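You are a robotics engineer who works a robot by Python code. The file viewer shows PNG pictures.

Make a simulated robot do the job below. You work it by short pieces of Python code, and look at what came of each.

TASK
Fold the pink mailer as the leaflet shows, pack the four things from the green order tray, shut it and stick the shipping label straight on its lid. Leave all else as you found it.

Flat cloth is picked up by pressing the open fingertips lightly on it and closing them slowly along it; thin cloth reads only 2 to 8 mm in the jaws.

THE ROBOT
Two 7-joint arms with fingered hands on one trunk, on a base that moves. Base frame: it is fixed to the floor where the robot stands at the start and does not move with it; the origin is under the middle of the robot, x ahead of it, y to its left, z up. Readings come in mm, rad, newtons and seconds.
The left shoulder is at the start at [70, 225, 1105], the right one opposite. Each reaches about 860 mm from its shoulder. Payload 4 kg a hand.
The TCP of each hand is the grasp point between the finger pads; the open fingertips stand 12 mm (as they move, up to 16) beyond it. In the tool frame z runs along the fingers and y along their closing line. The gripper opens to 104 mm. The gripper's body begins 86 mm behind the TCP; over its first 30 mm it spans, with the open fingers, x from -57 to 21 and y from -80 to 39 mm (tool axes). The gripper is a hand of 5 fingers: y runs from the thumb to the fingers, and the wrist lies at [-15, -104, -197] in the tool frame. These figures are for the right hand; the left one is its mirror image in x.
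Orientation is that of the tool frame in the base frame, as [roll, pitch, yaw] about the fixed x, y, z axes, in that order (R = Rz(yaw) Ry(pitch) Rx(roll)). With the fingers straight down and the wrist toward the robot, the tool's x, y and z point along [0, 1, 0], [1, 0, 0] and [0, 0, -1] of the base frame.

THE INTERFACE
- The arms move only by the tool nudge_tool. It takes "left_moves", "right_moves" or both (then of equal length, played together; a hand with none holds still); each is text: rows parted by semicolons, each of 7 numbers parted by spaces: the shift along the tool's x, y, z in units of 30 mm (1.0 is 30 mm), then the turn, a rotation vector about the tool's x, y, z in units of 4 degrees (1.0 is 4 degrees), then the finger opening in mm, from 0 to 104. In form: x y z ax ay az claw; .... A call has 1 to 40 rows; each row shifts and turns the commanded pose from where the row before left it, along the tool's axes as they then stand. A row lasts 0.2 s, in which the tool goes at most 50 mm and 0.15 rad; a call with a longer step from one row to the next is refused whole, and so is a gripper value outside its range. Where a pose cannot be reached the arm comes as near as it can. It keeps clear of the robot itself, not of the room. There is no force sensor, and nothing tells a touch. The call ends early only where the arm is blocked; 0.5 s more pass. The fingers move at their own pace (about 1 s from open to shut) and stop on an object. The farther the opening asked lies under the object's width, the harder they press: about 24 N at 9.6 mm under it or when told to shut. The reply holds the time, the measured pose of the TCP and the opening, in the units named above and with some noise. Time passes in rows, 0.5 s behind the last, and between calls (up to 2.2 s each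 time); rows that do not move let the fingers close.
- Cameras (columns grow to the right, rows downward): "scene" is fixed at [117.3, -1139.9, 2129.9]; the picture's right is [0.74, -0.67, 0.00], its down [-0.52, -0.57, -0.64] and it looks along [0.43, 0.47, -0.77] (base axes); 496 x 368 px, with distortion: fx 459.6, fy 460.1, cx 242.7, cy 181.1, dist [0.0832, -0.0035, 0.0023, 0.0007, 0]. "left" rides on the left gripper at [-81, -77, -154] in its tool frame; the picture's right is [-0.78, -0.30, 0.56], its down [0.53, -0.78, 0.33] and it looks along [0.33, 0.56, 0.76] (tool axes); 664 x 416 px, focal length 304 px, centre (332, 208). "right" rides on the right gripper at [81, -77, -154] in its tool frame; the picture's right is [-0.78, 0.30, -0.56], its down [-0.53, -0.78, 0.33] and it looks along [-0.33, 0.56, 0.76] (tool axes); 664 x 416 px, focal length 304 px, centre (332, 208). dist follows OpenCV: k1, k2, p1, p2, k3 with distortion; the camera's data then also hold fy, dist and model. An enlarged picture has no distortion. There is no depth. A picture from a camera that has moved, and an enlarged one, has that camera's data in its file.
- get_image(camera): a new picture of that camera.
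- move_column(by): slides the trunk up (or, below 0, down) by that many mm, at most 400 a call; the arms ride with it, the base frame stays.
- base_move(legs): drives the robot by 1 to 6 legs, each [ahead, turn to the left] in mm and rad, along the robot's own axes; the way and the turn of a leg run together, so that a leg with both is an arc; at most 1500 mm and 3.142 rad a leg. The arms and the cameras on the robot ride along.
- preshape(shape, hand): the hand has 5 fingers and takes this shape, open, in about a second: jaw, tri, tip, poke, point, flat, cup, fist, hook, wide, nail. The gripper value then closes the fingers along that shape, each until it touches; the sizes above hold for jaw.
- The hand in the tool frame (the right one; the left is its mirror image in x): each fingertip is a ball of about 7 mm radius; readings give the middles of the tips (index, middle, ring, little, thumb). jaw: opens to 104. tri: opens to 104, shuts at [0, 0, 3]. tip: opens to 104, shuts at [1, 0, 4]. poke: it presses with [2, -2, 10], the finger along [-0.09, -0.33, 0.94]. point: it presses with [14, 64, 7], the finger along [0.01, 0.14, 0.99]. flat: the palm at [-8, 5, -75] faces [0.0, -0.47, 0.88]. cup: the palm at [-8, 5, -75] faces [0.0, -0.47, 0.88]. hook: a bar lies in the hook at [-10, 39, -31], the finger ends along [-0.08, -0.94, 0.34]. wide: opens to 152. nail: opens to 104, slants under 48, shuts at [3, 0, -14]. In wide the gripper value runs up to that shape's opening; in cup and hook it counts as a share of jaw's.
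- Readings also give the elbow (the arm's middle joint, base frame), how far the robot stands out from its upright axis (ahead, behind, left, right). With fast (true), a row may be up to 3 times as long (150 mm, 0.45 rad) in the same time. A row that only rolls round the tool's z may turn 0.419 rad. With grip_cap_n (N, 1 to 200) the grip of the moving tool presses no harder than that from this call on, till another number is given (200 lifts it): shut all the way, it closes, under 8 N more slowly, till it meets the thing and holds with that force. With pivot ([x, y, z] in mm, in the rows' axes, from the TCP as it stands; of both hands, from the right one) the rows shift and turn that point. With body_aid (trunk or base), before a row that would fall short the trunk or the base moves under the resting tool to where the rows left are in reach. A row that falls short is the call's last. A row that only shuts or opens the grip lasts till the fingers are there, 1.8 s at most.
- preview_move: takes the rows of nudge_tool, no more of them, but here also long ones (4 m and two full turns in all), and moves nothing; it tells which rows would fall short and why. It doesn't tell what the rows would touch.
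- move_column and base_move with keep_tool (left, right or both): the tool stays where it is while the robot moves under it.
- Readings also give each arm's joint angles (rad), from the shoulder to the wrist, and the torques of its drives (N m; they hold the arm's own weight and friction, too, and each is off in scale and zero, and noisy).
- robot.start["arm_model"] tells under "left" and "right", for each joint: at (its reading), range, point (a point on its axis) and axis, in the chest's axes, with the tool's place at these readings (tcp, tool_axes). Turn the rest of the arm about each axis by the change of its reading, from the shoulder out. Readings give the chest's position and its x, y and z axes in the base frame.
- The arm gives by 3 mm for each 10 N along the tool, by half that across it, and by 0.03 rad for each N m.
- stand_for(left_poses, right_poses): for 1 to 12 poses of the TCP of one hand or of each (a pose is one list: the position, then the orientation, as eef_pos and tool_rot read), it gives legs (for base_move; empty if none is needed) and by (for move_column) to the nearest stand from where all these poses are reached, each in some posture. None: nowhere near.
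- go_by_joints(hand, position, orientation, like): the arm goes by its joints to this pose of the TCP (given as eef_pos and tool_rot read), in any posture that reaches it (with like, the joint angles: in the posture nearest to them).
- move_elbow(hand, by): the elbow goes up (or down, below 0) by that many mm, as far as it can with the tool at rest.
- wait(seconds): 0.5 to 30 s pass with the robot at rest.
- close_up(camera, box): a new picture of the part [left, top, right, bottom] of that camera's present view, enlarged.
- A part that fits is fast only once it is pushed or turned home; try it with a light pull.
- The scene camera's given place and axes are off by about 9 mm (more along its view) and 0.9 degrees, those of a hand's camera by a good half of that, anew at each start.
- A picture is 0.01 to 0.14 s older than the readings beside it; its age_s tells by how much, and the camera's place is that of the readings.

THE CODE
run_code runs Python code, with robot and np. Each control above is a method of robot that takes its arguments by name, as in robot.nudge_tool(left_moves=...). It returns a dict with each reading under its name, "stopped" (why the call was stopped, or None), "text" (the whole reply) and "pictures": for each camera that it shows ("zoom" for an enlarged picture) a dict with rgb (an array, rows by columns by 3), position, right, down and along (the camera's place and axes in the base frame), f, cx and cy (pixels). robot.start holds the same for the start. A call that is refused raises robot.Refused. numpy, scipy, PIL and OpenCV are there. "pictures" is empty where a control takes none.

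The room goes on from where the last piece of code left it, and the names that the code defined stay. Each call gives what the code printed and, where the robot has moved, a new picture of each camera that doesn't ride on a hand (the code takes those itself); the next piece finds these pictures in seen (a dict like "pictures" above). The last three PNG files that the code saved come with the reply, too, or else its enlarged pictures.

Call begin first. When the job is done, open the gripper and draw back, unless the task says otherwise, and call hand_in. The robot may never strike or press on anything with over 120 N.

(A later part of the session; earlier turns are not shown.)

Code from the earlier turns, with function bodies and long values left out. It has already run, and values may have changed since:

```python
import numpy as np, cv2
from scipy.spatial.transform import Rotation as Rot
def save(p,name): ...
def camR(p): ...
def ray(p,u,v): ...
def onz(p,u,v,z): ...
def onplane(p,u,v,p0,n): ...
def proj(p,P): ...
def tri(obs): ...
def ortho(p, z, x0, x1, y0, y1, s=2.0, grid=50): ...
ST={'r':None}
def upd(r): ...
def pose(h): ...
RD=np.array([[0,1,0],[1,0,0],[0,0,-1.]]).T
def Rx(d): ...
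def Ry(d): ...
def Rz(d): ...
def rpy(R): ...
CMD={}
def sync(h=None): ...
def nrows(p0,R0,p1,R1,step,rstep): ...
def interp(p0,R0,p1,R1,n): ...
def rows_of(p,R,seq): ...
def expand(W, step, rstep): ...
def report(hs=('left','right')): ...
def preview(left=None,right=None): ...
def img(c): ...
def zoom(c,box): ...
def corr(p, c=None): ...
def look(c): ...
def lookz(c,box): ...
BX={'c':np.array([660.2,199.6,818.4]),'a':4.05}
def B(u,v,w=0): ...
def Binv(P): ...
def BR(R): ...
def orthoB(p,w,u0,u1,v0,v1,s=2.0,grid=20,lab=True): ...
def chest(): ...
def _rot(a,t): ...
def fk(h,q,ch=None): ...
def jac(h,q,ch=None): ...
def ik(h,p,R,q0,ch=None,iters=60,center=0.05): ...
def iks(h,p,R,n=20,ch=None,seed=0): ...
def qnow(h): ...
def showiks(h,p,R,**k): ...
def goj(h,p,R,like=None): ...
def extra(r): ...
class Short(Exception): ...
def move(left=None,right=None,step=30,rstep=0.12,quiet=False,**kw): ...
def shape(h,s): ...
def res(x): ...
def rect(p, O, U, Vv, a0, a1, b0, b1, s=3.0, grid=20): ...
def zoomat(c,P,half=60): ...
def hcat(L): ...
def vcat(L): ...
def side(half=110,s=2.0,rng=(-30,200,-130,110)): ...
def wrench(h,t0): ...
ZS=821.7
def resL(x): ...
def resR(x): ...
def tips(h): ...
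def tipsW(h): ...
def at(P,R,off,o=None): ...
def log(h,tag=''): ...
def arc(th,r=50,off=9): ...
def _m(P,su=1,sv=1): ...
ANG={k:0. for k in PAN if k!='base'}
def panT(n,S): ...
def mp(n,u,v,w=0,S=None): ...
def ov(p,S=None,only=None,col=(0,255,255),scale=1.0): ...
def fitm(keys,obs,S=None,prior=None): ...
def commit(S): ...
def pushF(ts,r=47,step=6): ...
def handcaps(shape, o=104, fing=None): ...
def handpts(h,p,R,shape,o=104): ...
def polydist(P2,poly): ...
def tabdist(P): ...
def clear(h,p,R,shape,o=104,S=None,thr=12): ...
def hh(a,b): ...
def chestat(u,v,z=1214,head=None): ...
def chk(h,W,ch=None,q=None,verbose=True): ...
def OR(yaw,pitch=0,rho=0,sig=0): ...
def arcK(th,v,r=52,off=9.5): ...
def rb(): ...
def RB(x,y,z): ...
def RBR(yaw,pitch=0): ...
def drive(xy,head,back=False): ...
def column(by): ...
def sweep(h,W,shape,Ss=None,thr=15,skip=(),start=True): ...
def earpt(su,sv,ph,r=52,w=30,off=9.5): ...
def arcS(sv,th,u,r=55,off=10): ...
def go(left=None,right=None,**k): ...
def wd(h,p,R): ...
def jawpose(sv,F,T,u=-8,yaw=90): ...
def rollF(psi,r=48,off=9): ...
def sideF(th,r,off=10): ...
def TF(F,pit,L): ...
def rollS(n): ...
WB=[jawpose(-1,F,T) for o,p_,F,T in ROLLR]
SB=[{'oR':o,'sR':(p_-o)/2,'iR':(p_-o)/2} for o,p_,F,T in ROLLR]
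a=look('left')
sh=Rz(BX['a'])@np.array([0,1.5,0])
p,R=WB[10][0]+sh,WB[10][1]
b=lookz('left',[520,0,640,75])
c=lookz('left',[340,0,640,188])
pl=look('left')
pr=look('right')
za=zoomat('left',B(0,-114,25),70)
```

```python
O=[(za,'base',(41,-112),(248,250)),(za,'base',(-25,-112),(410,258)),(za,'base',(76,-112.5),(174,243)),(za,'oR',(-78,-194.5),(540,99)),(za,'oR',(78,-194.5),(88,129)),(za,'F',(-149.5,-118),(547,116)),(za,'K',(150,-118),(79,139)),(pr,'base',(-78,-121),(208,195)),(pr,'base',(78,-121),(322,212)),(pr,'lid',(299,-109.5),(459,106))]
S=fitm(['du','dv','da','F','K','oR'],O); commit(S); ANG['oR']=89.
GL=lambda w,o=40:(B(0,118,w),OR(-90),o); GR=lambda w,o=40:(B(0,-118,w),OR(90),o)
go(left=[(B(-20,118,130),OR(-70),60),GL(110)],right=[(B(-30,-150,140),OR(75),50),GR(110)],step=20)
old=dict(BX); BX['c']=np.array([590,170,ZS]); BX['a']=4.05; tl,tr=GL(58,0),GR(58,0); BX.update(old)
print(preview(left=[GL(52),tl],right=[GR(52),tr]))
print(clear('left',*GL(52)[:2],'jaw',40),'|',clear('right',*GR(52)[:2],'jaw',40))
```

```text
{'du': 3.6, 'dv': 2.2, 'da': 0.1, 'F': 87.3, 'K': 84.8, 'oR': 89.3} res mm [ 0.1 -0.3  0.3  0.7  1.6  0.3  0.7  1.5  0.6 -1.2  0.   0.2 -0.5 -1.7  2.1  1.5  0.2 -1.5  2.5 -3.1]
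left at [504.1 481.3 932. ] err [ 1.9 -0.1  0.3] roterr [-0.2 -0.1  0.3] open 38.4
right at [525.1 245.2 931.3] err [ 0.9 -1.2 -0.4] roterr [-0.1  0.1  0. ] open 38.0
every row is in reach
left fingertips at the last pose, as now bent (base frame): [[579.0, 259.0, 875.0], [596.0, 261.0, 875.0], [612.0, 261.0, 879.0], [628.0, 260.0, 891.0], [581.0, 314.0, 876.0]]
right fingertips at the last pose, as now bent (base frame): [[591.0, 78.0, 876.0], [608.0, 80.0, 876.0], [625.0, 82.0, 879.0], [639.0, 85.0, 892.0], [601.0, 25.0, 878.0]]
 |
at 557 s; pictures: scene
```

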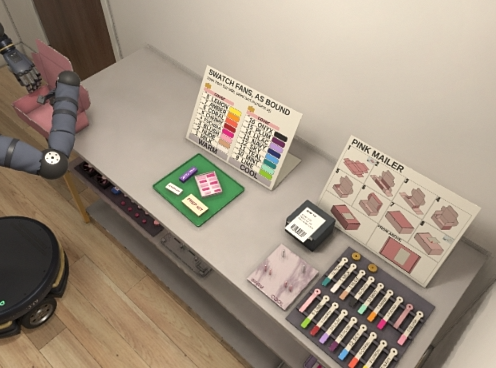

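```python
move(left=[GL(52)],right=[GR(52)],step=12,quiet=True)
move(left=[(None,None,0),None,None,None],right=[(None,None,0),None,None,None],grip_cap_n=10)
move(left=[GL(58,0)],right=[GR(58,0)],step=3,quiet=True)
move(left=[tl],right=[tr],step=12)
BX['c']=np.array([590,170,ZS]); BX['a']=4.05
move(left=[GL(52,0)],right=[GR(52,0)],step=3)
move(left=[GL(52,40),None,None,GL(115)],right=[GR(52,40),None,None,GR(115)],step=15)
go(left=[(B(-50,200,160),OR(-60,-5),60)],right=[(B(-50,-200,160),OR(60,-5),60)])
pl=look('left'); pr=look('right'); save(hcat([ov(pl),ov(pr)]),'a.png')
```

```text
left at [503.2 479.6 872.5] err [ 1.  -1.8 -1.2] roterr [-0.1 -0.   0.2] open 0.2
right at [524.6 247.5 873.6] err [ 0.4  1.1 -0.1] roterr [-0.2  0.   0.3] open 3.9
left at [582.2 285.7 879.3] err [ 0.5 -2.  -0.4] roterr [0.3 0.1 0. ] open 2.0
right at [600.4  51.5 879.7] err [ 2.1 -0.8  0. ] roterr [0.  0.2 0.7] open 4.0
left at [580.7 286.  874.8] err [-1.  -1.7  1.1] roterr [0.3 0.  0. ] open 2.4
right at [598.2  53.1 874.2] err [-0.1  0.8  0.5] roterr [-0.2  0.1  0.5] open 4.0
left at [580.4 286.4 936.6] err [-1.3 -1.3 -0.1] roterr [ 0.2 -0.   0.3] open 39.8
right at [600.   52.9 937.3] err [1.7 0.6 0.6] roterr [-0.2  0.   0.3] open 36.2
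left at [526.  365.8 981.4] err [ 0.  -0.2 -0.3] roterr [ 0.1 -0.2  0. ] open 58.6
right at [553.9 -33.6 983.2] err [-0.4 -0.6  1.5] roterr [-0.1 -0.2  0.2] open 61.1
at 573 s; pictures: scene, a.png
```

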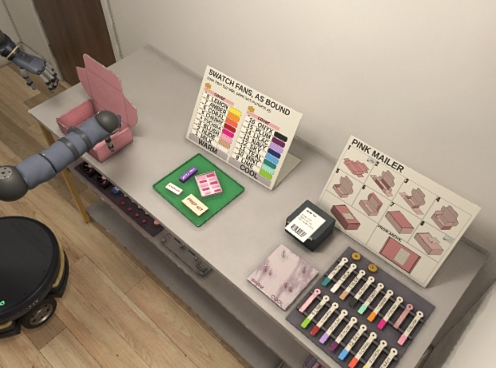

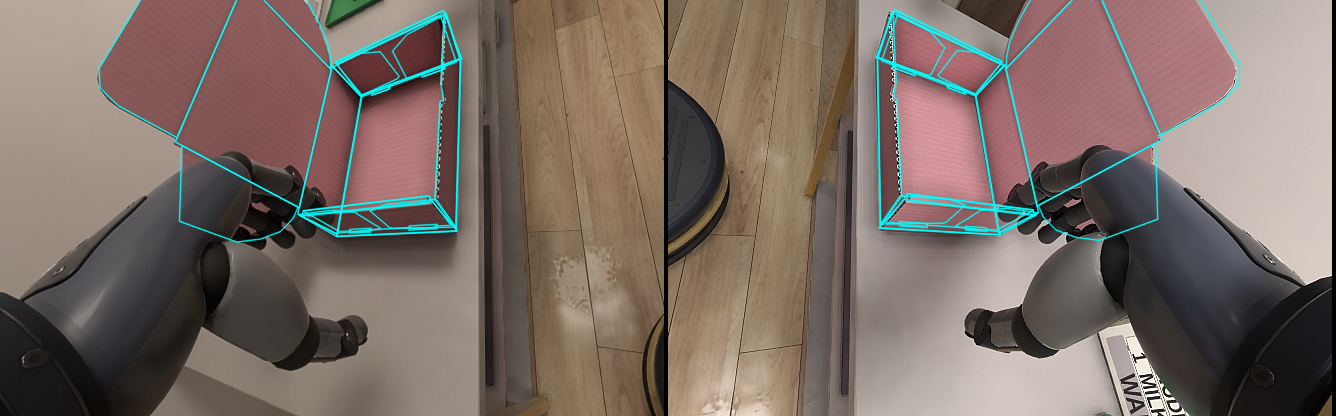

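```python
def transit(xy,head,back=False,zc=1305):
    column(zc-ST['r']['chest position'][2])
    go(left=[(RB(470,220,zc-135),RBR(-15))],right=[(RB(470,-220,zc-135),RBR(15))])
    drive(xy,head,back)
go(left=[(B(-70,260,215),OR(-40),60)],right=[(B(-70,-150,215),OR(40),60)])
transit([90,10],4.05)
go(right=[([600,-290,1080],OR(0))])
pr=look('right'); save(pr,'a.png')
go(right=[([660,-400,1050],OR(35))]); pr2=look('right'); save(pr2,'b.png')
```

```text
left at [ 502.6  422.1 1035.2] err [ 0.8 -2.3 -1.5] roterr [ 0.1 -0.3  0.3] open 58.7
right at [ 531.    16.9 1037.6] err [0.2 1.5 0.9] roterr [-0.2  0.2  0.1] open 61.1
chest [39.1, 361.1, 1301.1]
left at [ 481.6  633.6 1168.3] err [ 1.4  2.1 -1.7] roterr [-0.2  0.1  0.3] open 58.7
right at [ 532.2  195.3 1170.5] err [2.4 1.  0.5] roterr [-0.2 -0.4 -0.3] open 61.1
None [93.8, 7.7, 0.063] [543.0, 270.0, 590.0, 576.0]
right at [ 601.7 -289.1 1080.3] err [1.7 0.9 0.3] roterr [-0.  -0.2 -0.1] open 61.1
right at [ 662.5 -400.4 1052.3] err [ 2.5 -0.4  2.3] roterr [ 0.5 -0.  -0.2] open 61.1
at 591 s; pictures: scene, a.png, b.png
```

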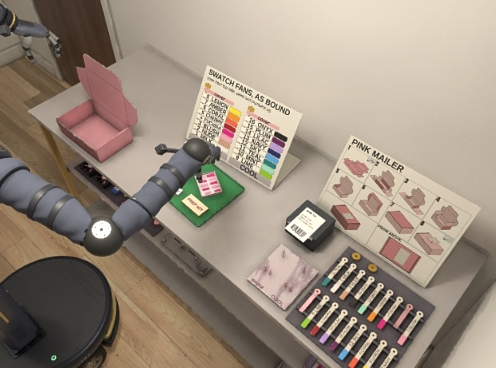

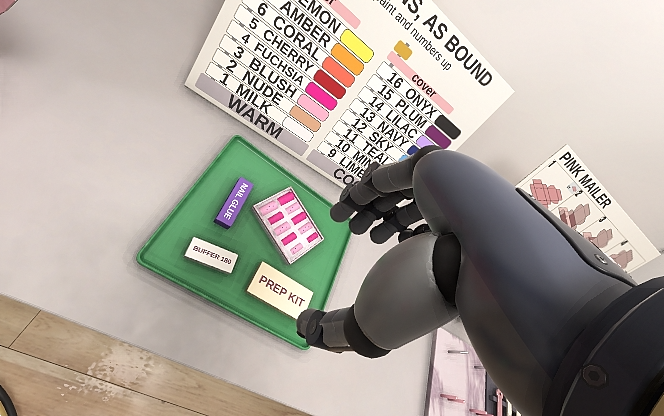

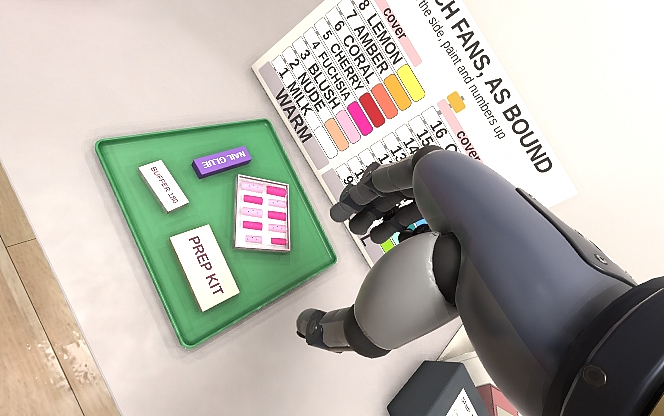

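```python
T1=lookz('right',[90,125,390,315]); save(T1,'a.png')
column(-80)
go(right=[([640,-230,990],OR(-10),104)]); p_=look('right')
uv=proj(p_,np.array([700,-290,835.])); print(uv)
T2=zoomat('right',[700,-290,835.],125); save(T2,'b.png')
```

```text
chest [90.4, 6.9, 1224.6]
right at [ 639.5 -230.1  987.6] err [-0.5 -0.1 -2.4] roterr [-0.2 -0.3 -0.2] open 100.9
[314.3 258. ]
at 595 s; pictures: scene, a.png, b.png
```

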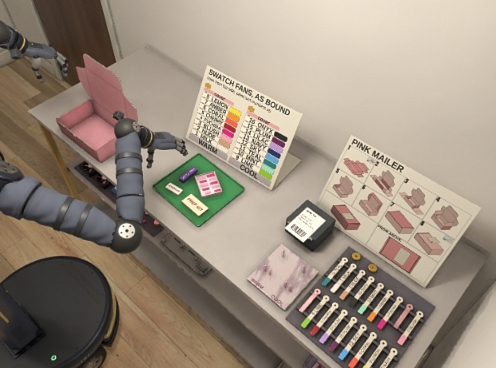

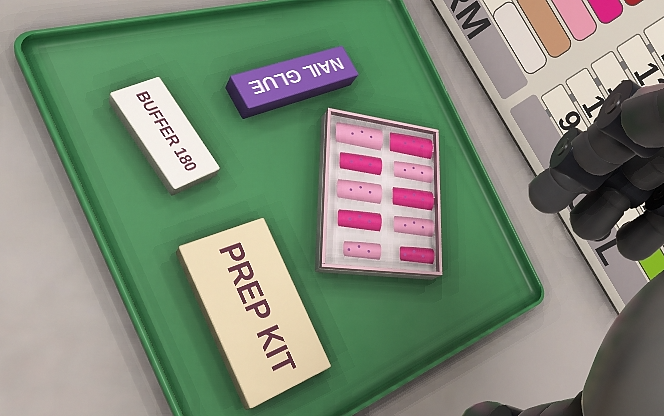

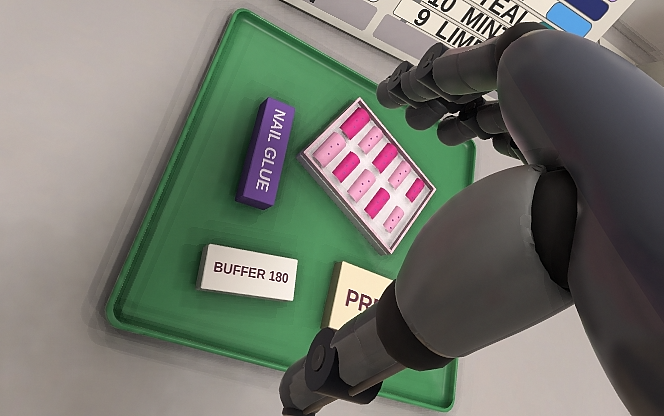

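```python
IT={'buffer':([(110,92),(158,77),(219,168),(174,189)],[(201,288),(208,244),(297,260),(293,300)]),
'glue':([(229,76),(340,46),(358,73),(247,108)],[(243,196),(268,97),(295,106),(273,205)]),
'set':([(328,108),(439,130),(442,275),(320,268)],[(302,152),(360,97),(436,190),(389,254)])}
Q={}
for k,(a,b) in IT.items():
    X=[tri([(T1,*p1),(T2,*p2)]) for p1,p2 in zip(a,b)]; print(k,[(x.round(1).tolist(),r_[0]) for x,r_ in X]); Q[k]=np.array([x for x,_ in X])
X=tri([(T1,263,217),(T2,342,261)]); print(X)
X2=tri([(T1,330,366),(pr,313,293)]); print(X2); print(tri([(T1,250,408),(pr,296,318)]))
Q['prep']=np.array([onz(T1,*p_,X[0][2]) for p_ in [(180,246),(263,217),(330,366),(250,408)]])
ITEM={}
for k,C in Q.items():
    c=C.mean(0); e1=(C[1]-C[0]+C[2]-C[3])/2; e2=(C[0]-C[3]+C[1]-C[2])/2
    print(k,c,'fwd len %.1f ang %.1f'%(np.linalg.norm(e1[:2]),np.degrees(np.arctan2(e1[1],e1[0]))),'left len %.1f ang %.1f'%(np.linalg.norm(e2[:2]),np.degrees(np.arctan2(e2[1],e2[0]))-90))
print('rim',tri([(T1,18,37),(T2,110,318)]), tri([(T1,544,300),(T2,474,141)]))
print('bottoms glue',tri([(T1,243,118),(T2,265,209)]))
save(hcat([ortho(T1,838,580,830,-440,-160,2.5,20),ortho(T2,838,580,830,-440,-160,2.5,20)]),'a.png')
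```

```text
buffer [([622.2, -222.2, 833.4], 0.2), ([647.1, -217.1, 831.3], 0.2), ([658.2, -275.5, 832.0], 0.3), ([633.7, -280.6, 832.0], 0.5)]
glue [([681.3, -225.4, 836.2], 0.3), ([754.8, -217.3, 835.7], 0.4), ([758.6, -237.8, 836.4], 0.5), ([684.0, -246.3, 836.0], 0.5)]
set [([730.8, -255.3, 832.5], 0.2), ([798.6, -287.5, 833.3], 0.4), ([756.2, -377.9, 832.9], 0.4), ([688.8, -346.3, 830.1], 0.3)]
(array([ 669.9, -308.6,  831.2]), [0.0, 0.0])
(array([ 672. , -398.5,  831.1]), [0.2, 0.2])
(array([ 634.1, -400.6,  807.1]), [1.0, 1.0])
buffer [ 640.3 -248.9  832.2] fwd len 25.3 ang 11.7 left len 59.4 ang 11.0
glue [ 719.7 -231.7  836.1] fwd len 74.5 ang 6.4 left len 20.9 ang 8.7
set [ 743.6 -316.7  832.2] fwd len 74.7 ang -25.3 left len 100.0 ang -25.0
prep [ 649.  -354.3  831.2] fwd len 44.2 ang 2.1 left len 89.8 ang 1.4
rim (array([ 593.9, -183.9,  829.8]), [0.3, 0.3]) (array([ 830.5, -422.4,  820.9]), [0.9, 0.9])
bottoms glue (array([ 684.4, -246.6,  822.3]), [0.4, 0.4])
at 595 s; pictures: a.png
```

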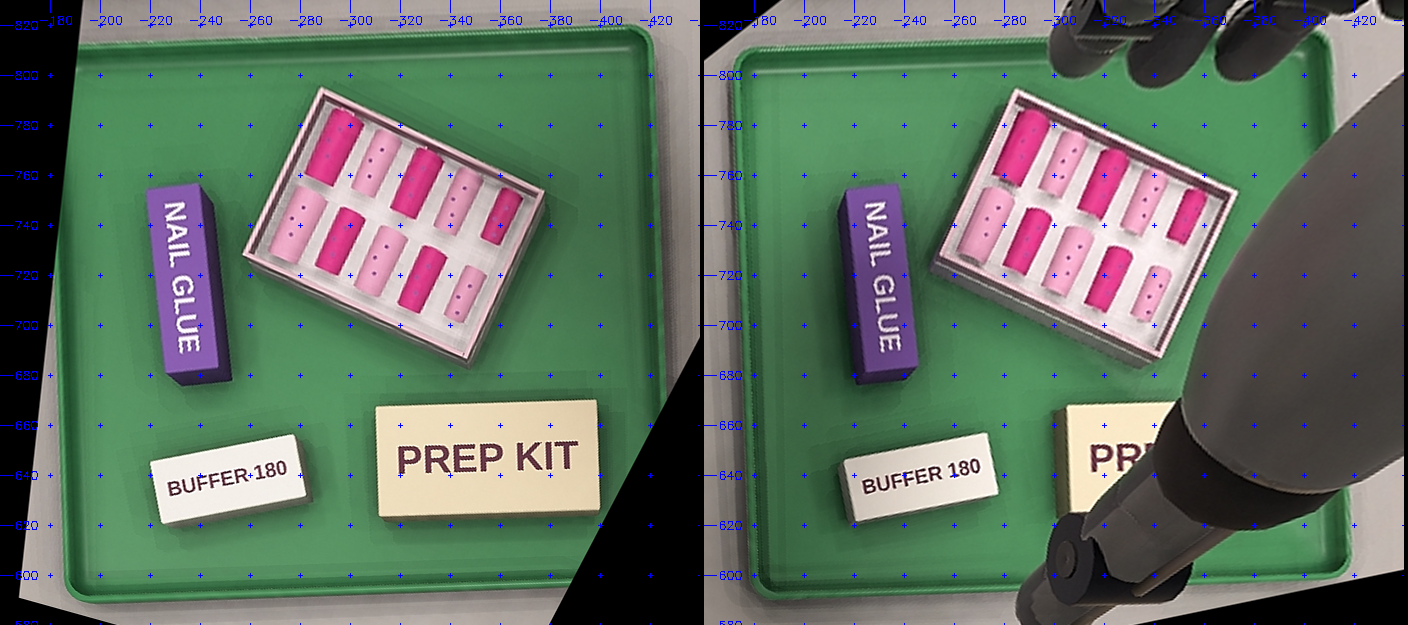

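```python
go(left=[(B(-40,330,200),OR(-50,-10),60)])
def YR(yaw): return Rz(yaw)@RD
def gp(c,yaw,z,xo=-7):
    R=YR(yaw); p=np.array([c[0],c[1],z])-R[:,0]*xo; return p,R
c=(743.8,-316.5); yaw=-25.1
go(right=[gp(c,yaw,920)+(94,),gp(c,yaw,860)+(94,)],step=20)
pr=look('right'); save(pr,'a.png')
print(tipsW('right').round(0))
for z in (845,840,838,836,834):
    move(right=[gp(c,yaw,z)+(94,)],step=5,quiet=True); log('right',z)
    if (pose('right')[0]-CMD['right'][0])[2]>2.2: break
save(look('right'),'b.png')
```

```text
left at [ 528.8  496.9 1023. ] err [2.  0.5 1.3] roterr [-0.1  0.1 -0. ] open 58.7
right at [ 747.2 -311.3  860.2] err [ 0.4 -1.1  0.2] roterr [-0.4 -0.1  0.1] open 91.5
[[ 799. -329.  856.]
 [ 791. -345.  857.]
 [ 785. -359.  860.]
 [ 775. -370.  877.]
 [ 698. -288.  858.]]
845 right err [-0.9  0.2 -1.9] rot [-0.4 -0.1  0.1] tq [11.25, 8.93, 5.14, 3.53, -0.59, 0.55, -0.02] open 91.5
840 right err [ 0.1 -2.1 -2.6] rot [-0.4 -0.1  0.1] tq [10.96, 7.84, 5.16, 3.51, -0.57, 0.51, -0.04] open 91.5
838 right err [ 0.4 -2.  -1.1] rot [-0.4 -0.1  0.1] tq [11.7, 8.05, 5.25, 3.46, -0.46, 0.44, -0.08] open 91.5
836 right err [-0.4  0.6 -0.7] rot [-0.5 -0.2  0.1] tq [10.23, 7.26, 4.61, 2.98, -0.37, 0.47, -0.02] open 91.4
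834 right err [ 1.  -0.2  0.5] rot [-0.7 -0.6  0.2] tq [9.17, 7.61, 4.0, 2.94, -0.04, 0.2, -0.04] open 91.4
at 603 s; pictures: scene, a.png, b.png
```

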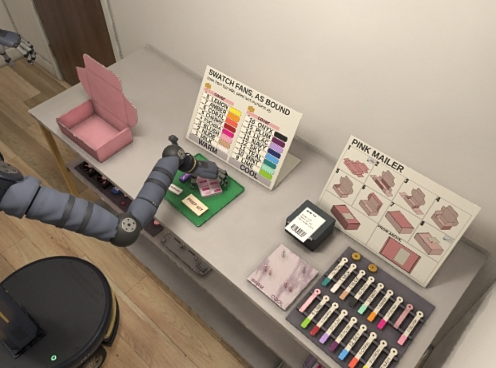

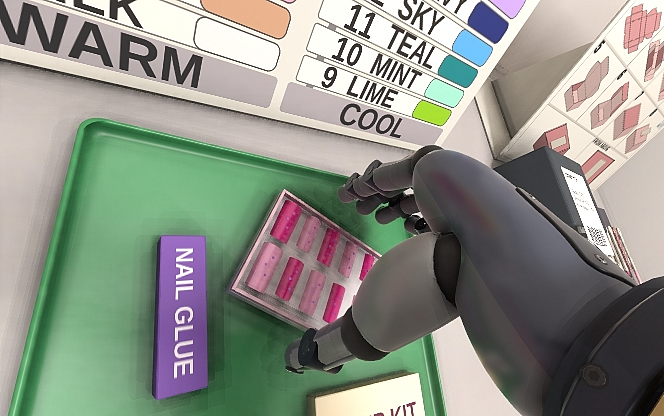

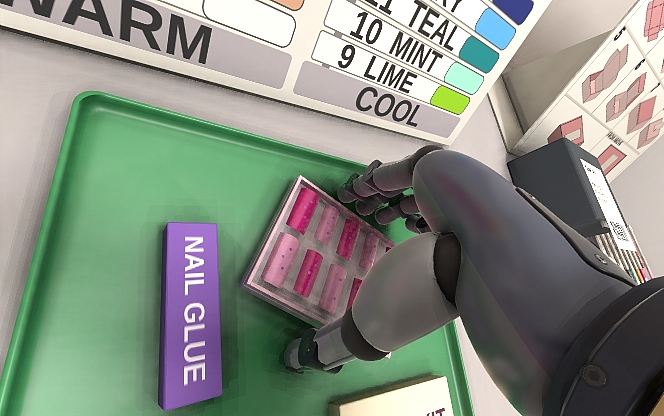

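```python
def gp(c,yaw,z,xo=-7,pit=0):
    R=Rz(yaw)@Ry(pit)@RD; p=np.array([c[0],c[1],z])-R[:,0]*xo; return p,R
move(right=[gp(c,yaw,836.5,pit=-1)+(94,)],quiet=True)
move(right=[(None,None,82),(None,None,72),(None,None,60),None,None],grip_cap_n=10); print(tips('right'))
move(right=[gp(c,yaw,850,pit=-1)],step=5); save(look('right'),'a.png')
move(right=[gp(c,yaw,900,pit=-1)],step=12); save(look('right'),'b.png')
```

```text
right at [ 746.7 -309.8  835.8] err [-0.1  0.4 -0.7] roterr [-0.1  0.1  0.1] open 68.6
[[  5.9  41.6   4.4]
 [-11.2  41.5   3.9]
 [-28.2  40.9  -0.3]
 [-42.3  36.9 -11.9]
 [  0.3 -43.5   3. ]]
right at [ 746.  -310.3  848.6] err [-0.8 -0.1 -1.4] roterr [-0.2 -0.1  0. ] open 68.6
right at [ 746.7 -309.7  898.5] err [-0.1  0.5 -1.5] roterr [-0.2 -0.2  0. ] open 68.6
at 608 s; pictures: scene, a.png, b.png
```

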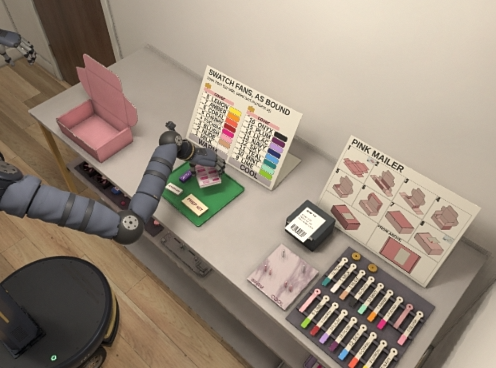

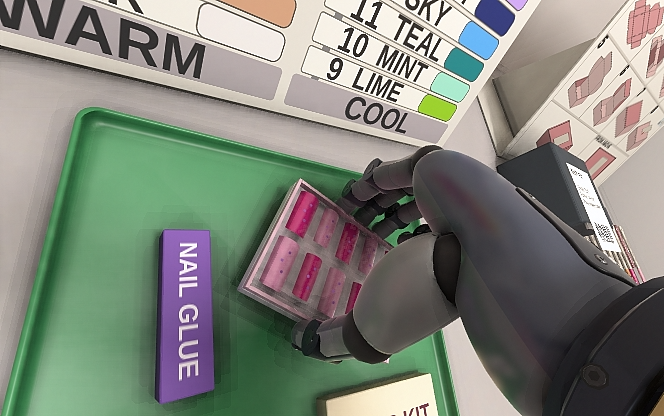

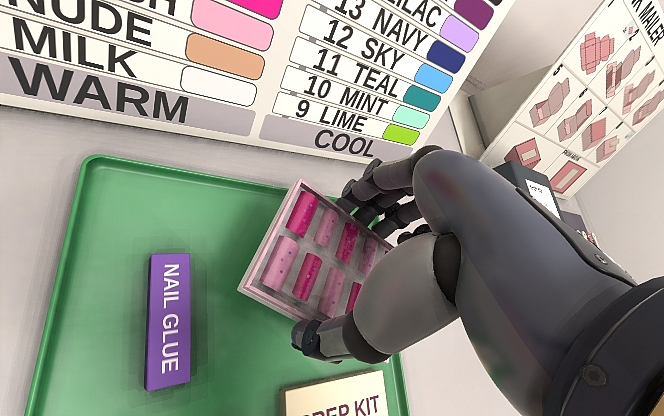

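```python
def bp(u,v,z,xo=-7,pit=-1): return gp(B(u,v)[:2],BX['a'],z,xo,pit)
go(right=[gp((700,-280),-15,945,pit=-1),bp(2,-47,945)],step=20)
pr=look('right'); save(ov(pr),'a.png'); print(clear('right',*bp(2,-47,836),'jaw',86))
move(right=[bp(2,-47,850)],step=10); save(look('right'),'b.png')
move(right=[bp(2,-47,836.5)],step=3); log('right')
move(right=[(None,None,72),(None,None,84),None,None],quiet=True)
move(right=[bp(2,-47,860),bp(2,-47,945)],step=12)
pr=look('right'); save(ov(pr),'c.png')
```

```text
right at [591.8 129.1 941.9] err [-3.  -1.1 -3.1] roterr [-0.4 -0.2  0. ] open 68.8
base/th2:3 base/f1_2:4 base/f0_2:5 table/th2:5 table/f1_2:6 table/f0_2:7
right at [592.3 128.6 846.2] err [-2.5 -1.6 -3.8] roterr [-0.3 -0.   0. ] open 68.8
right at [592.8 130.5 834.8] err [-2.   0.3 -1.7] roterr [-0.3 -0.1  0. ] open 68.8
 right err [-2.   0.3 -1.7] rot [-0.3 -0.1  0. ] tq [9.56, -4.88, 4.03, 3.58, -0.53, 0.34, -0.12] open 68.8
right at [592.2 128.8 940.6] err [-2.6 -1.4 -4.4] roterr [-0.4 -0.2 -0. ] open 82.5
at 622 s; pictures: scene, a.png, b.png, c.png
```

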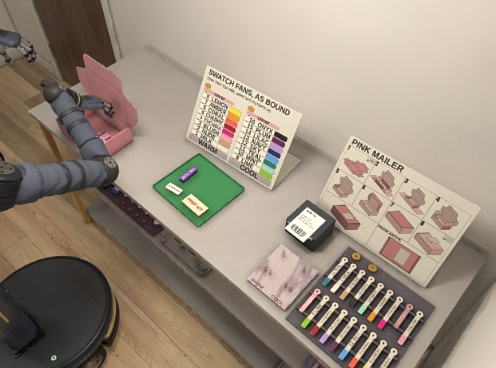

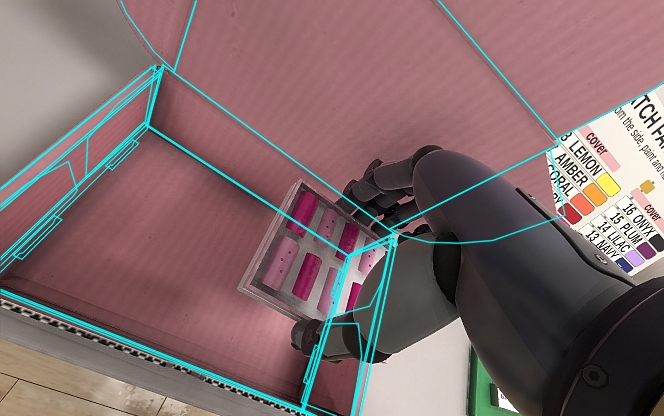

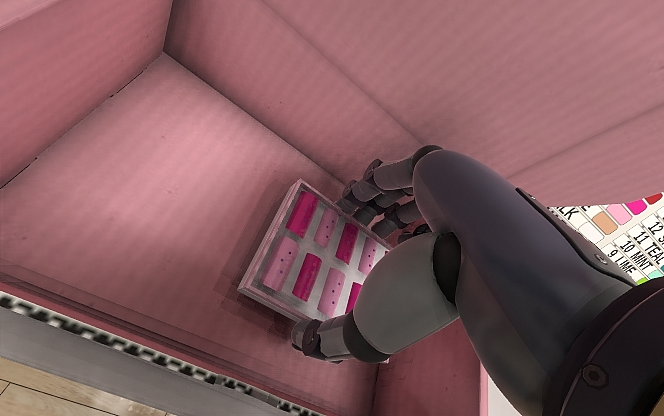

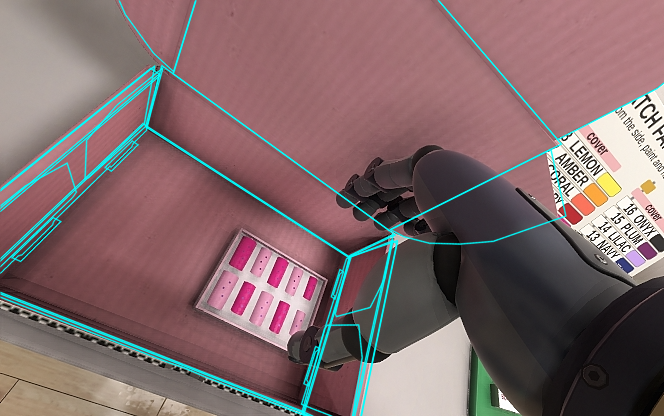

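```python
def fix(*hs,n=3):
    tg={h:CMD[h] for h in hs}; acc={h:[] for h in hs}
    for i in range(n):
        upd(robot.wait(seconds=0.5))
        for h in hs: acc[h].append(pose(h))
    for h in hs: CMD[h]=(np.mean([a[0] for a in acc[h]],0),Rot.from_matrix([a[1] for a in acc[h]]).mean().as_matrix())
    move(**{h:[(tg[h][0],tg[h][1],None)] for h in hs},quiet=True)
c=(650,-354); yaw=1.7
go(right=[gp((620,-100),0,945,pit=-1)+(57,),gp(c,yaw,900,pit=-1)+(57,),gp(c,yaw,865,pit=-1)],step=25); fix('right')
pr=look('right'); save(ortho(pr,833,590,720,-430,-200,4,20),'a.png'); print(tipsW('right').round(0))
```

```text
right at [ 646.2 -348.8  863.7] err [-3.6 -1.8 -1.3] roterr [-0.1 -0.   0. ] open 57.5
[[ 688. -339.  863.]
 [ 689. -356.  862.]
 [ 689. -371.  867.]
 [ 692. -387.  879.]
 [ 616. -347.  863.]]
at 629 s; pictures: scene, a.png
```

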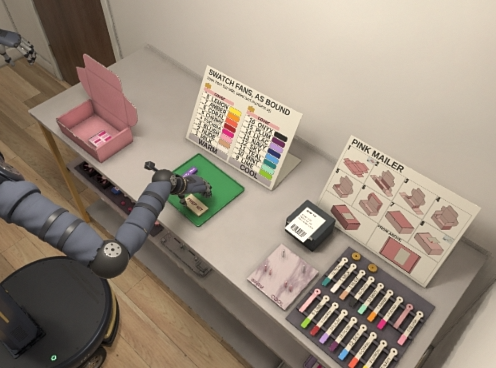

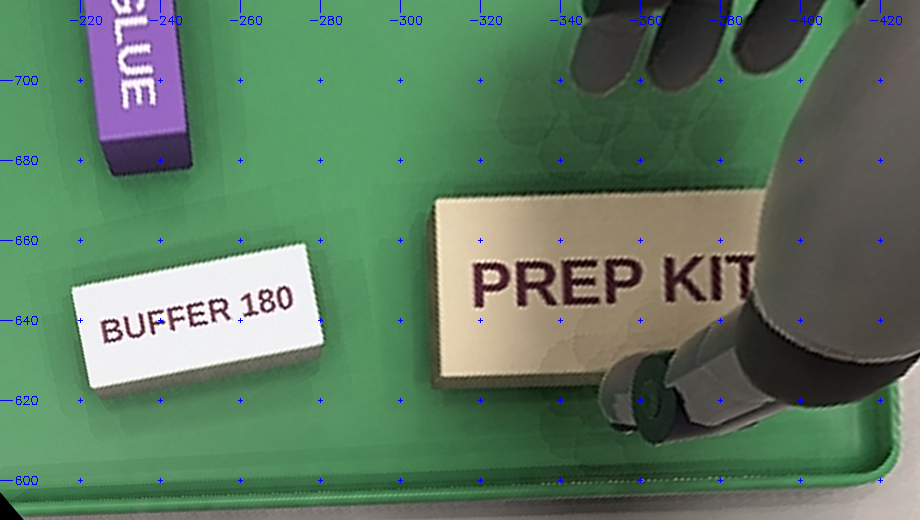

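```python
c=(649,-354)
move(right=[gp(c,yaw,842,pit=-1.5)],step=8,quiet=True)
for z in (838,836):
    move(right=[gp(c,yaw,z,pit=-1.5)],step=5,quiet=True); log('right',z)
print(tipsW('right').round(1))
move(right=[(None,None,48),(None,None,40),(None,None,30),None,None],grip_cap_n=10); print(tipsW('right').round(1))
move(right=[gp(c,yaw,850,pit=-1.5)],step=5,quiet=True); a=look('right')
move(right=[gp(c,yaw,900,pit=-1.5)],step=12); save(hcat([a['rgb'],look('right')['rgb']]),'b.png')
```

```text
838 right err [ 2.1  0.7 -0.2] rot [-0.1 -0.1  0. ] tq [7.16, 13.06, 5.9, 2.44, -0.32, 0.8, -0.03] open 57.5
836 right err [3.3 0.8 0.8] rot [-0.1 -0.1  0. ] tq [6.86, 13.24, 5.52, 2.57, -0.2, 0.47, -0.04] open 57.5
[[ 688.  -339.4  834. ]
 [ 688.5 -356.7  833.4]
 [ 688.8 -371.2  837.6]
 [ 691.7 -387.7  849.8]
 [ 615.6 -347.2  832.8]]
right at [ 651.8 -346.3  836.4] err [3.  0.7 0.4] roterr [-0.1 -0.1  0. ] open 42.6
[[ 681.  -338.9  833.2]
 [ 681.8 -356.1  834.3]
 [ 680.  -373.1  836.9]
 [ 680.8 -387.1  849.7]
 [ 626.  -346.4  832.5]]
right at [ 651.9 -345.3  900.6] err [3.1 1.7 0.6] roterr [-0.1 -0.1  0. ] open 41.0
at 635 s; pictures: scene, b.png
```

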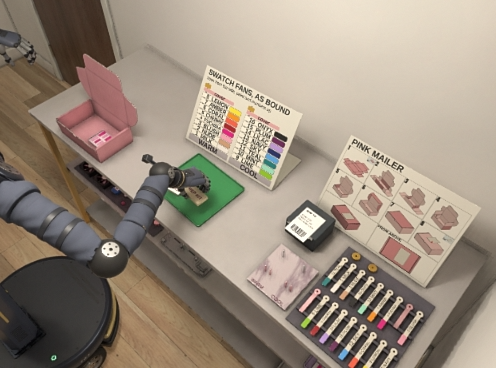

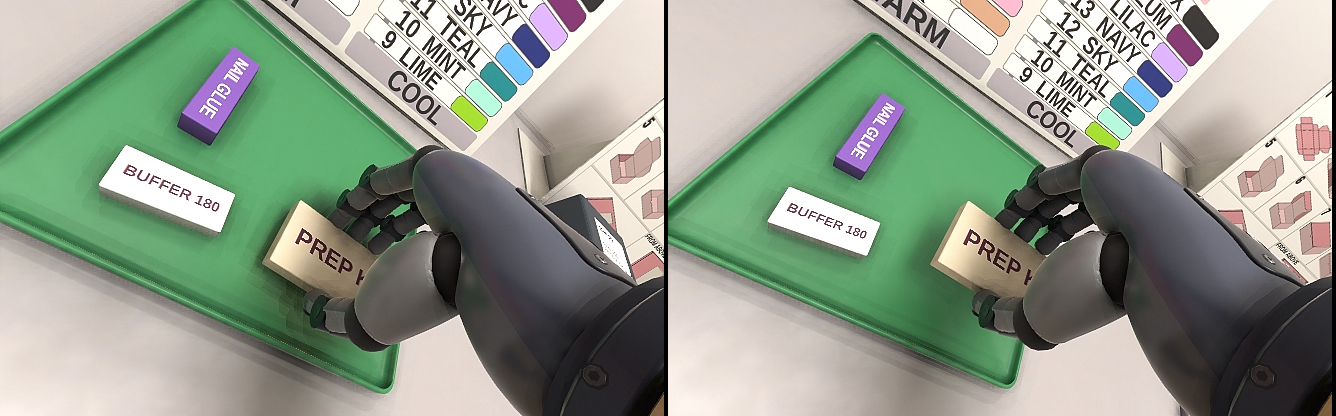

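```python
def settle(h,tol=1.2,n=2):
    for i in range(n):
        e=np.mean([upd(robot.wait(seconds=0.5)) and pose(h)[0] for _ in range(2)],0)-CMD[h][0]
        if np.linalg.norm(e)<tol: break
        t=CMD[h]; CMD[h]=(t[0]+0.8*e,t[1]); move(**{h:[(t[0],t[1],None)]},quiet=True)
    print('settled',h,pose(h)[0]-CMD[h][0])
go(right=[gp((630,-300),2,945,pit=-1.5),bp(24,54,945,pit=-1.5)],step=20)
print(clear('right',*bp(24,54,836),'jaw',50))
move(right=[bp(24,54,870,pit=-1.5)],step=10); settle('right'); save(look('right'),'a.png'); print(Binv(tipsW('right')))
move(right=[bp(24,54,845,pit=-1.5)],step=8,quiet=True)
move(right=[bp(24,54,836,pit=-1.5)],step=3); log('right')
move(right=[(None,None,46),(None,None,52),None,None],quiet=True)
move(right=[bp(23,54,860),bp(20,54,945)],step=12)
pr=look('right'); save(ov(pr),'c.png')
```

```text
right at [610.4 234.1 943.4] err [ 0.8  1.6 -1.6] roterr [ 0.  -0.3  0.4] open 41.7
base/f1_2:3 base/th2:4 base/f0_2:4 table/f1_2:5 table/th2:6 table/f0_2:6 K/f1_0:8 K/f0_0:8
right at [610.8 235.4 868. ] err [ 1.2  2.9 -2. ] roterr [-0.1 -0.3  0.4] open 41.6
settled right [-0.2 -0.2  0.2]
[[53.1 67.4 45.2]
 [53.5 50.3 46.4]
 [52.  33.5 49.4]
 [51.8 19.3 61.9]
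 [-2.1 60.3 44.3]]
right at [609.  232.  835.5] err [-0.6 -0.5 -0.5] roterr [-0.3 -0.   0.4] open 41.9
 right err [-0.6 -0.5 -0.5] rot [-0.3 -0.   0.4] tq [11.59, -6.29, 4.54, 2.33, -0.68, 0.19, -0.06] open 41.9
right at [606.9 231.7 944.7] err [ 1.3 -0.6 -0.3] roterr [-0.1 -0.1  0.3] open 51.6
at 653 s; pictures: scene, a.png, c.png
```

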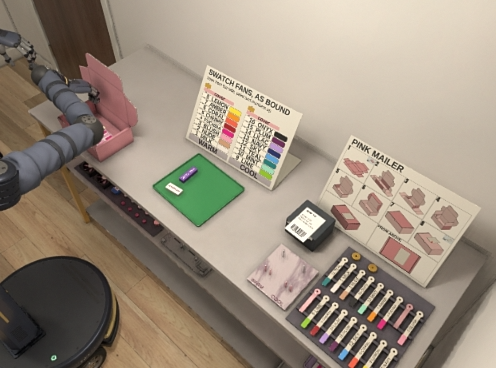

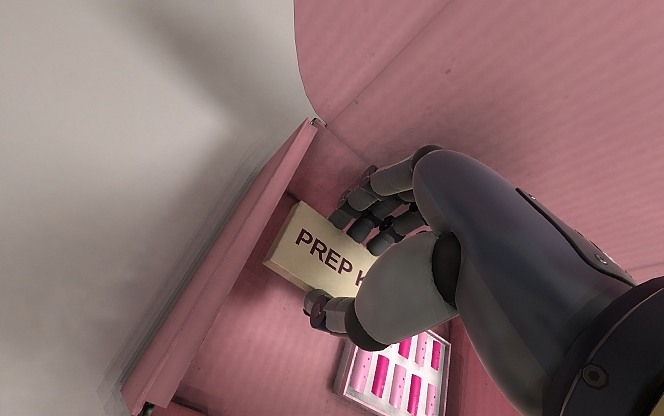

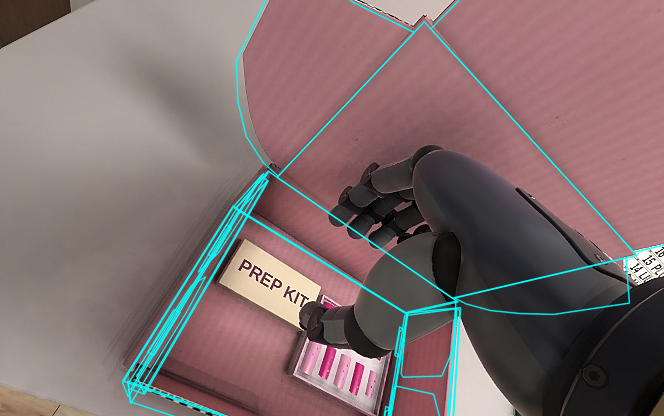

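```python
save(orthoB(pr,12,-90,90,-130,130,3,20),'a.png')
c=(720.5,-231.5); yaw=97
go(right=[gp((600,-20),30,950)+(40,),gp((700,-225),85,930)+(40,),gp(c,yaw,868,pit=-1.5)],step=25); settle('right')
pr=look('right'); save(ortho(pr,838,610,790,-300,-160,4,20),'b.png'); print(tipsW('right').round(0))
```

```text
right at [ 714.8 -231.9  869.2] err [1.2 0.5 1.2] roterr [-0.3  0.   0.1] open 40.3
settled right [1.1 0.1 0.4]
[[ 705. -206.  865.]
 [ 722. -205.  865.]
 [ 737. -201.  868.]
 [ 753. -197.  882.]
 [ 718. -260.  865.]]
at 661 s; pictures: scene, a.png, b.png
```

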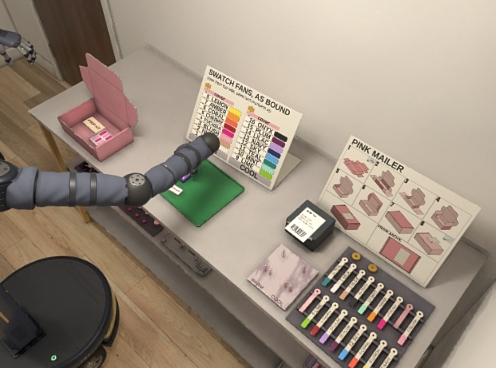

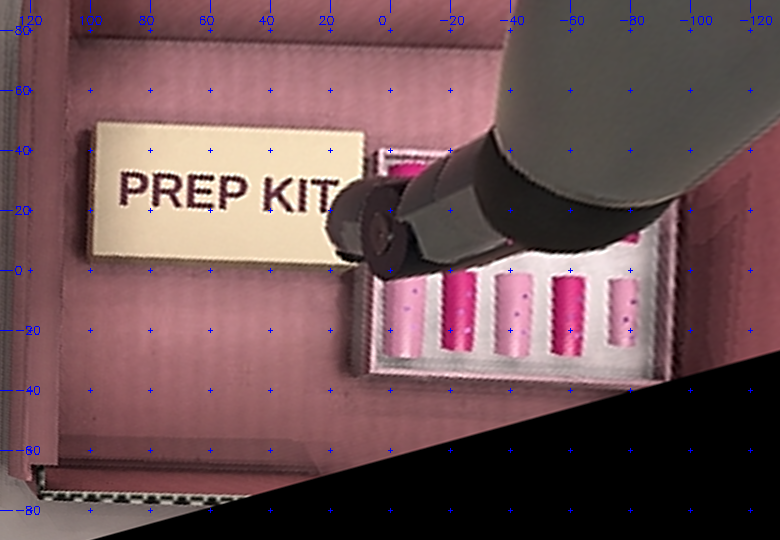

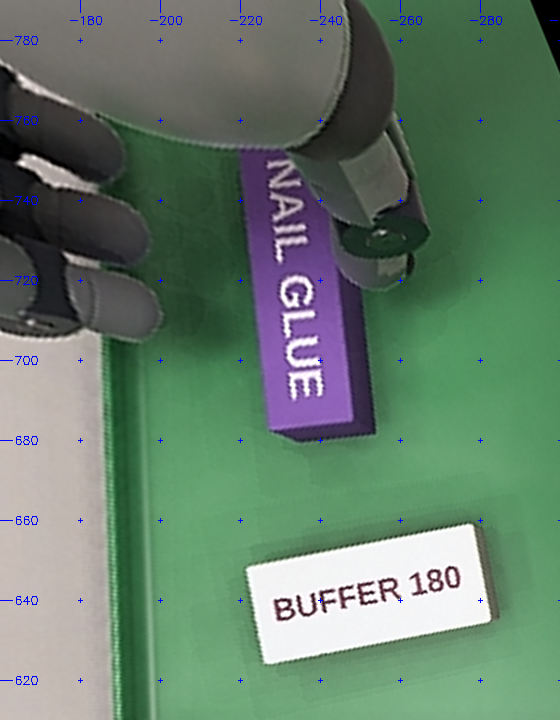

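```python
c=(720.5,-233.5)
move(right=[gp(c,yaw,850,pit=-1.5)+(35,),gp(c,yaw,838,pit=-1.5)],step=5); log('right'); print(tipsW('right').round(0))
move(right=[(None,None,26),(None,None,18),(None,None,8),None,None],grip_cap_n=10)
move(right=[gp(c,yaw,850,pit=-1.5)],step=5,quiet=True)
move(right=[gp(c,yaw,930,pit=-1.5)],step=12); a=look('right')
go(right=[gp((620,-60),40,950,pit=-1.5),bp(-24,48,945,pit=-1.5)],step=20)
print(clear('right',*bp(-24,48,837),'jaw',28))
move(right=[bp(-24,48,905,pit=-1.5)],step=10); settle('right'); b=look('right'); print(Binv(tipsW('right')))
save(hcat([a['rgb'],ov(b)]),'a.png')
```

```text
right at [ 711.3 -235.8  839.6] err [-2.3 -1.4  1.6] roterr [-0.4  0.   0. ] open 35.1
 right err [-2.3 -1.4  1.6] rot [-0.4  0.   0. ] tq [13.78, 4.07, 4.58, 1.54, 0.64, 0.0, -0.1] open 35.1
[[ 702. -212.  836.]
 [ 719. -210.  836.]
 [ 735. -208.  839.]
 [ 750. -204.  852.]
 [ 715. -261.  836.]]
right at [ 711.3 -235.8  840. ] err [-2.3 -1.4  2. ] roterr [-0.4  0.   0. ] open 18.2
right at [ 714.5 -235.   931.3] err [ 0.9 -0.6  1.3] roterr [-0.4 -0.1  0. ] open 18.7
right at [562.7 221.4 942.3] err [ 0.5 -1.8 -2.7] roterr [-0.7 -0.1  0.1] open 18.7
base/f1_2:4 base/th2:5 base/f0_2:5 table/f1_2:6 table/th2:7 table/f0_2:7 F/th0:7
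right at [560.6 219.4 902.8] err [-1.6 -3.8 -2.2] roterr [-0.5 -0.1  0.3] open 17.6
settled right [-2.   0.8 -0.3]
[[-10.4  61.1  80.4]
 [ -9.5  44.3  80.7]
 [-11.5  27.5  83.6]
 [-13.5  14.4  95.6]
 [-43.5  56.3  79. ]]
at 678 s; pictures: scene, a.png
```

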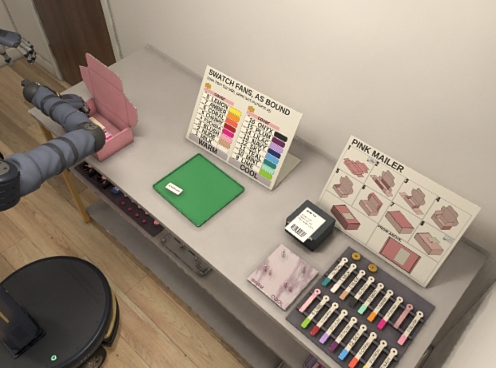

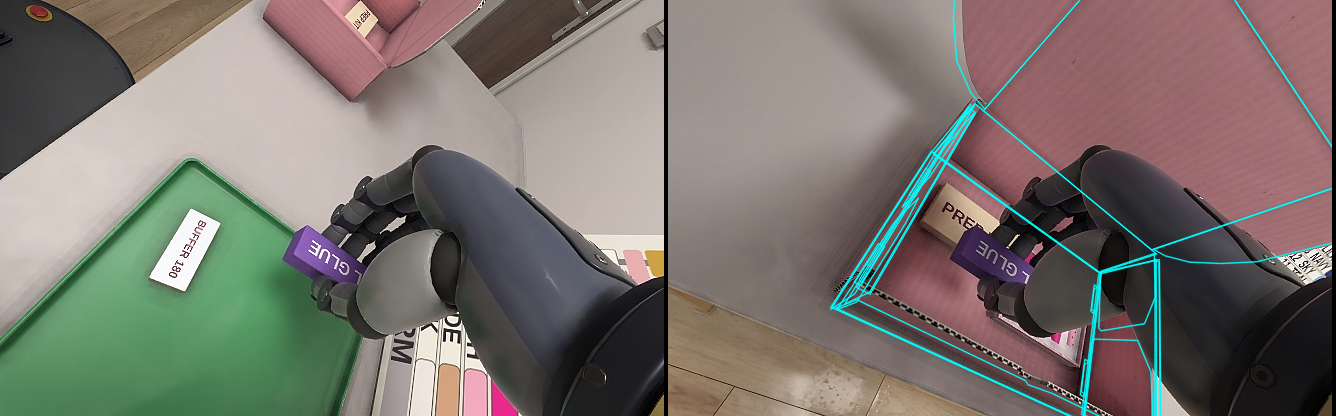

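```python
move(right=[bp(-22,50,850,pit=-1.5)],step=8); move(right=[bp(-22,50,839.5,pit=-1.5)],step=3); log('right'); print(Binv(tipsW('right')))
move(right=[(None,None,24),(None,None,27),None,None],quiet=True)
move(right=[bp(-22,50,865,pit=-1.5),bp(-15,50,945)],step=10)
a=look('right')
c=(641.5,-250); yaw=11.3
go(right=[gp((620,-120),8,945)+(40,),gp(c,yaw,900,xo=-5,pit=-1.5),gp(c,yaw,866,xo=-5,pit=-1.5)],step=25); settle('right')
pr=look('right'); save(hcat([orthoB(a,14,-90,90,-130,130,3,20),ortho(pr,835,590,700,-300,-170,4,20)]),'b.png'); print(tipsW('right').round(0))
```

```text
right at [562.2 226.4 848.7] err [-1.8  1.1 -1.3] roterr [-0.5 -0.1  0.3] open 17.7
right at [562.6 226.2 839.3] err [-1.4  0.9 -0.2] roterr [-0.5 -0.1  0.3] open 17.7
 right err [-1.4  0.9 -0.2] rot [-0.5 -0.1  0.3] tq [10.64, -5.28, 4.82, 2.86, -0.67, -0.02, -0.04] open 17.7
[[ -7.8  63.4  14.6]
 [ -7.1  46.8  14.1]
 [ -8.9  29.5  18.2]
 [-11.   16.5  30.2]
 [-41.   58.4  13.6]]
right at [569.8 227.1 945.6] err [-1.2  1.3  0.6] roterr [-0.5 -0.1  0.4] open 28.0
right at [ 638.8 -244.5  867.9] err [-1.7  0.6  1.9] roterr [0.1 0.1 0.1] open 39.9
settled right [ 0.7 -0.8 -0.1]
[[ 666. -235.  863.]
 [ 669. -253.  863.]
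 [ 673. -269.  866.]
 [ 677. -281.  879.]
 [ 614. -251.  863.]]
at 693 s; pictures: scene, b.png
```

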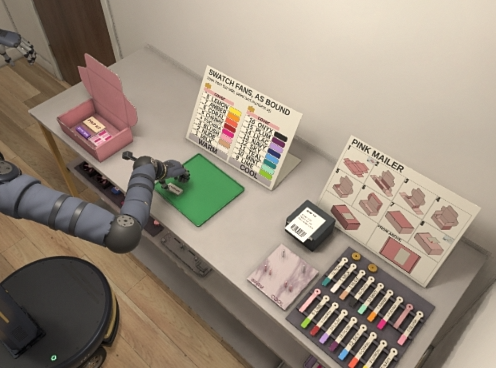

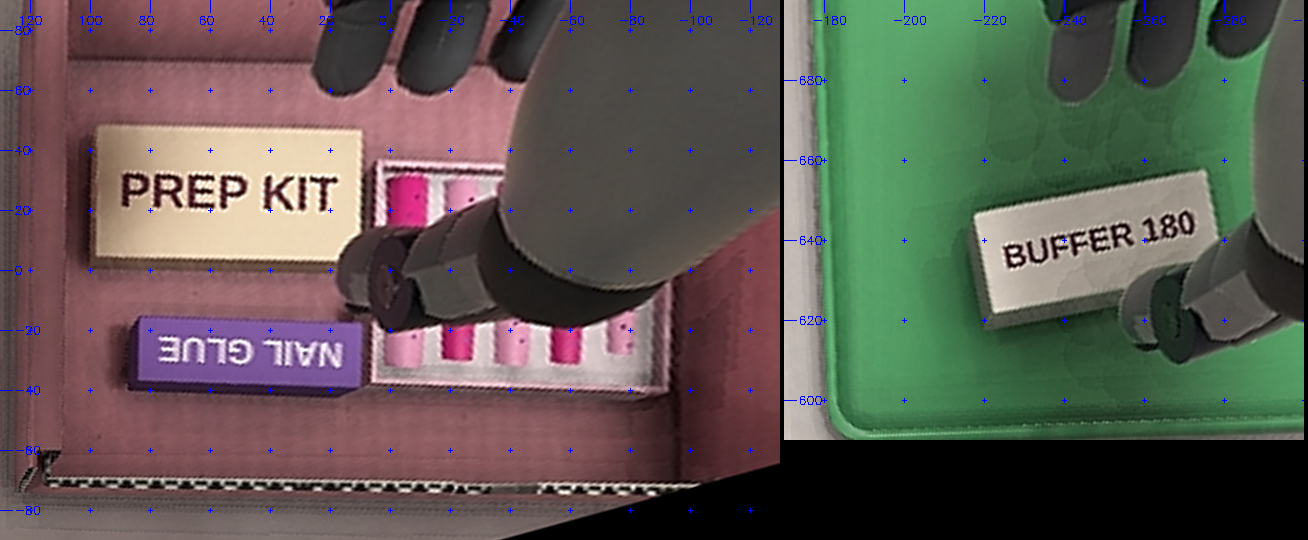

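```python
c=(640,-248.5)
move(right=[gp(c,yaw,848,xo=-5,pit=-1.5)+(37,),gp(c,yaw,837,xo=-5,pit=-1.5)],step=5); log('right'); zg=pose('right')[0][2]
move(right=[(None,None,30),(None,None,22),(None,None,12),None,None],grip_cap_n=10)
move(right=[gp(c,yaw,850,xo=-5,pit=-1.5)],step=5,quiet=True)
move(right=[gp(c,yaw,945,xo=-5,pit=-1.5)],step=14); a=look('right')
go(right=[bp(23,52,945,xo=-5,pit=-1.5)],step=20)
move(right=[bp(23,52,875,xo=-5,pit=-1.5)],step=10); settle('right'); b=look('right')
for z in (858,854,852,850,848):
    move(right=[bp(23,52,z,xo=-5,pit=-1.5)],step=4,quiet=True); log('right',z)
    if (pose('right')[0]-CMD['right'][0])[2]>1.6: break
save(vcat([hcat([a['rgb'],b['rgb']]),look('right')['rgb']]),'a.png'); print(zg)
```

```text
right at [ 639.7 -244.4  837. ] err [ 0.7 -0.8  0. ] roterr [ 0.1  0.1 -0.1] open 37.7
 right err [ 0.7 -0.8  0. ] rot [ 0.1  0.1 -0.1] tq [8.45, 7.23, 5.89, 2.16, -0.37, 0.56, -0.12] open 37.7
right at [ 639.7 -244.5  837.1] err [ 0.7 -0.9  0.1] roterr [ 0.1  0.1 -0.1] open 24.4
right at [ 639.7 -243.6  944.4] err [ 0.7 -0.  -0.6] roterr [-0.   0.  -0.1] open 24.1
right at [607.2 227.5 942.7] err [-1.7 -1.  -2.3] roterr [ 0.  -0.2  0.2] open 25.3
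right at [608.  227.6 872.4] err [-0.9 -0.9 -2.6] roterr [ 0.  -0.2  0.2] open 25.7
settled right [ 0.6 -0.8 -0.3]
858 right err [0.5 0.1 1. ] rot [ 0.  -0.2  0.2] tq [11.6, -5.47, 4.68, 2.14, -0.68, 0.19, -0.1] open 25.3
854 right err [ 0.7 -1.3  1.3] rot [ 0.  -0.2  0.2] tq [12.26, -4.53, 4.96, 2.18, -0.52, 0.17, -0.11] open 24.7
852 right err [ 0.5 -1.7  1.3] rot [ 0.  -0.2  0.2] tq [11.81, -4.47, 4.62, 2.37, -0.68, 0.0, -0.04] open 24.7
850 right err [ 0.2 -0.8  0.9] rot [ 0.  -0.2  0.2] tq [11.72, -5.53, 4.68, 2.33, -0.68, 0.15, -0.03] open 24.7
848 right err [-0.6 -1.9  1.7] rot [ 0.  -0.2  0.2] tq [11.46, -6.02, 4.88, 2.09, -0.62, 0.16, -0.12] open 24.7
837.0
at 714 s; pictures: scene, a.png
```

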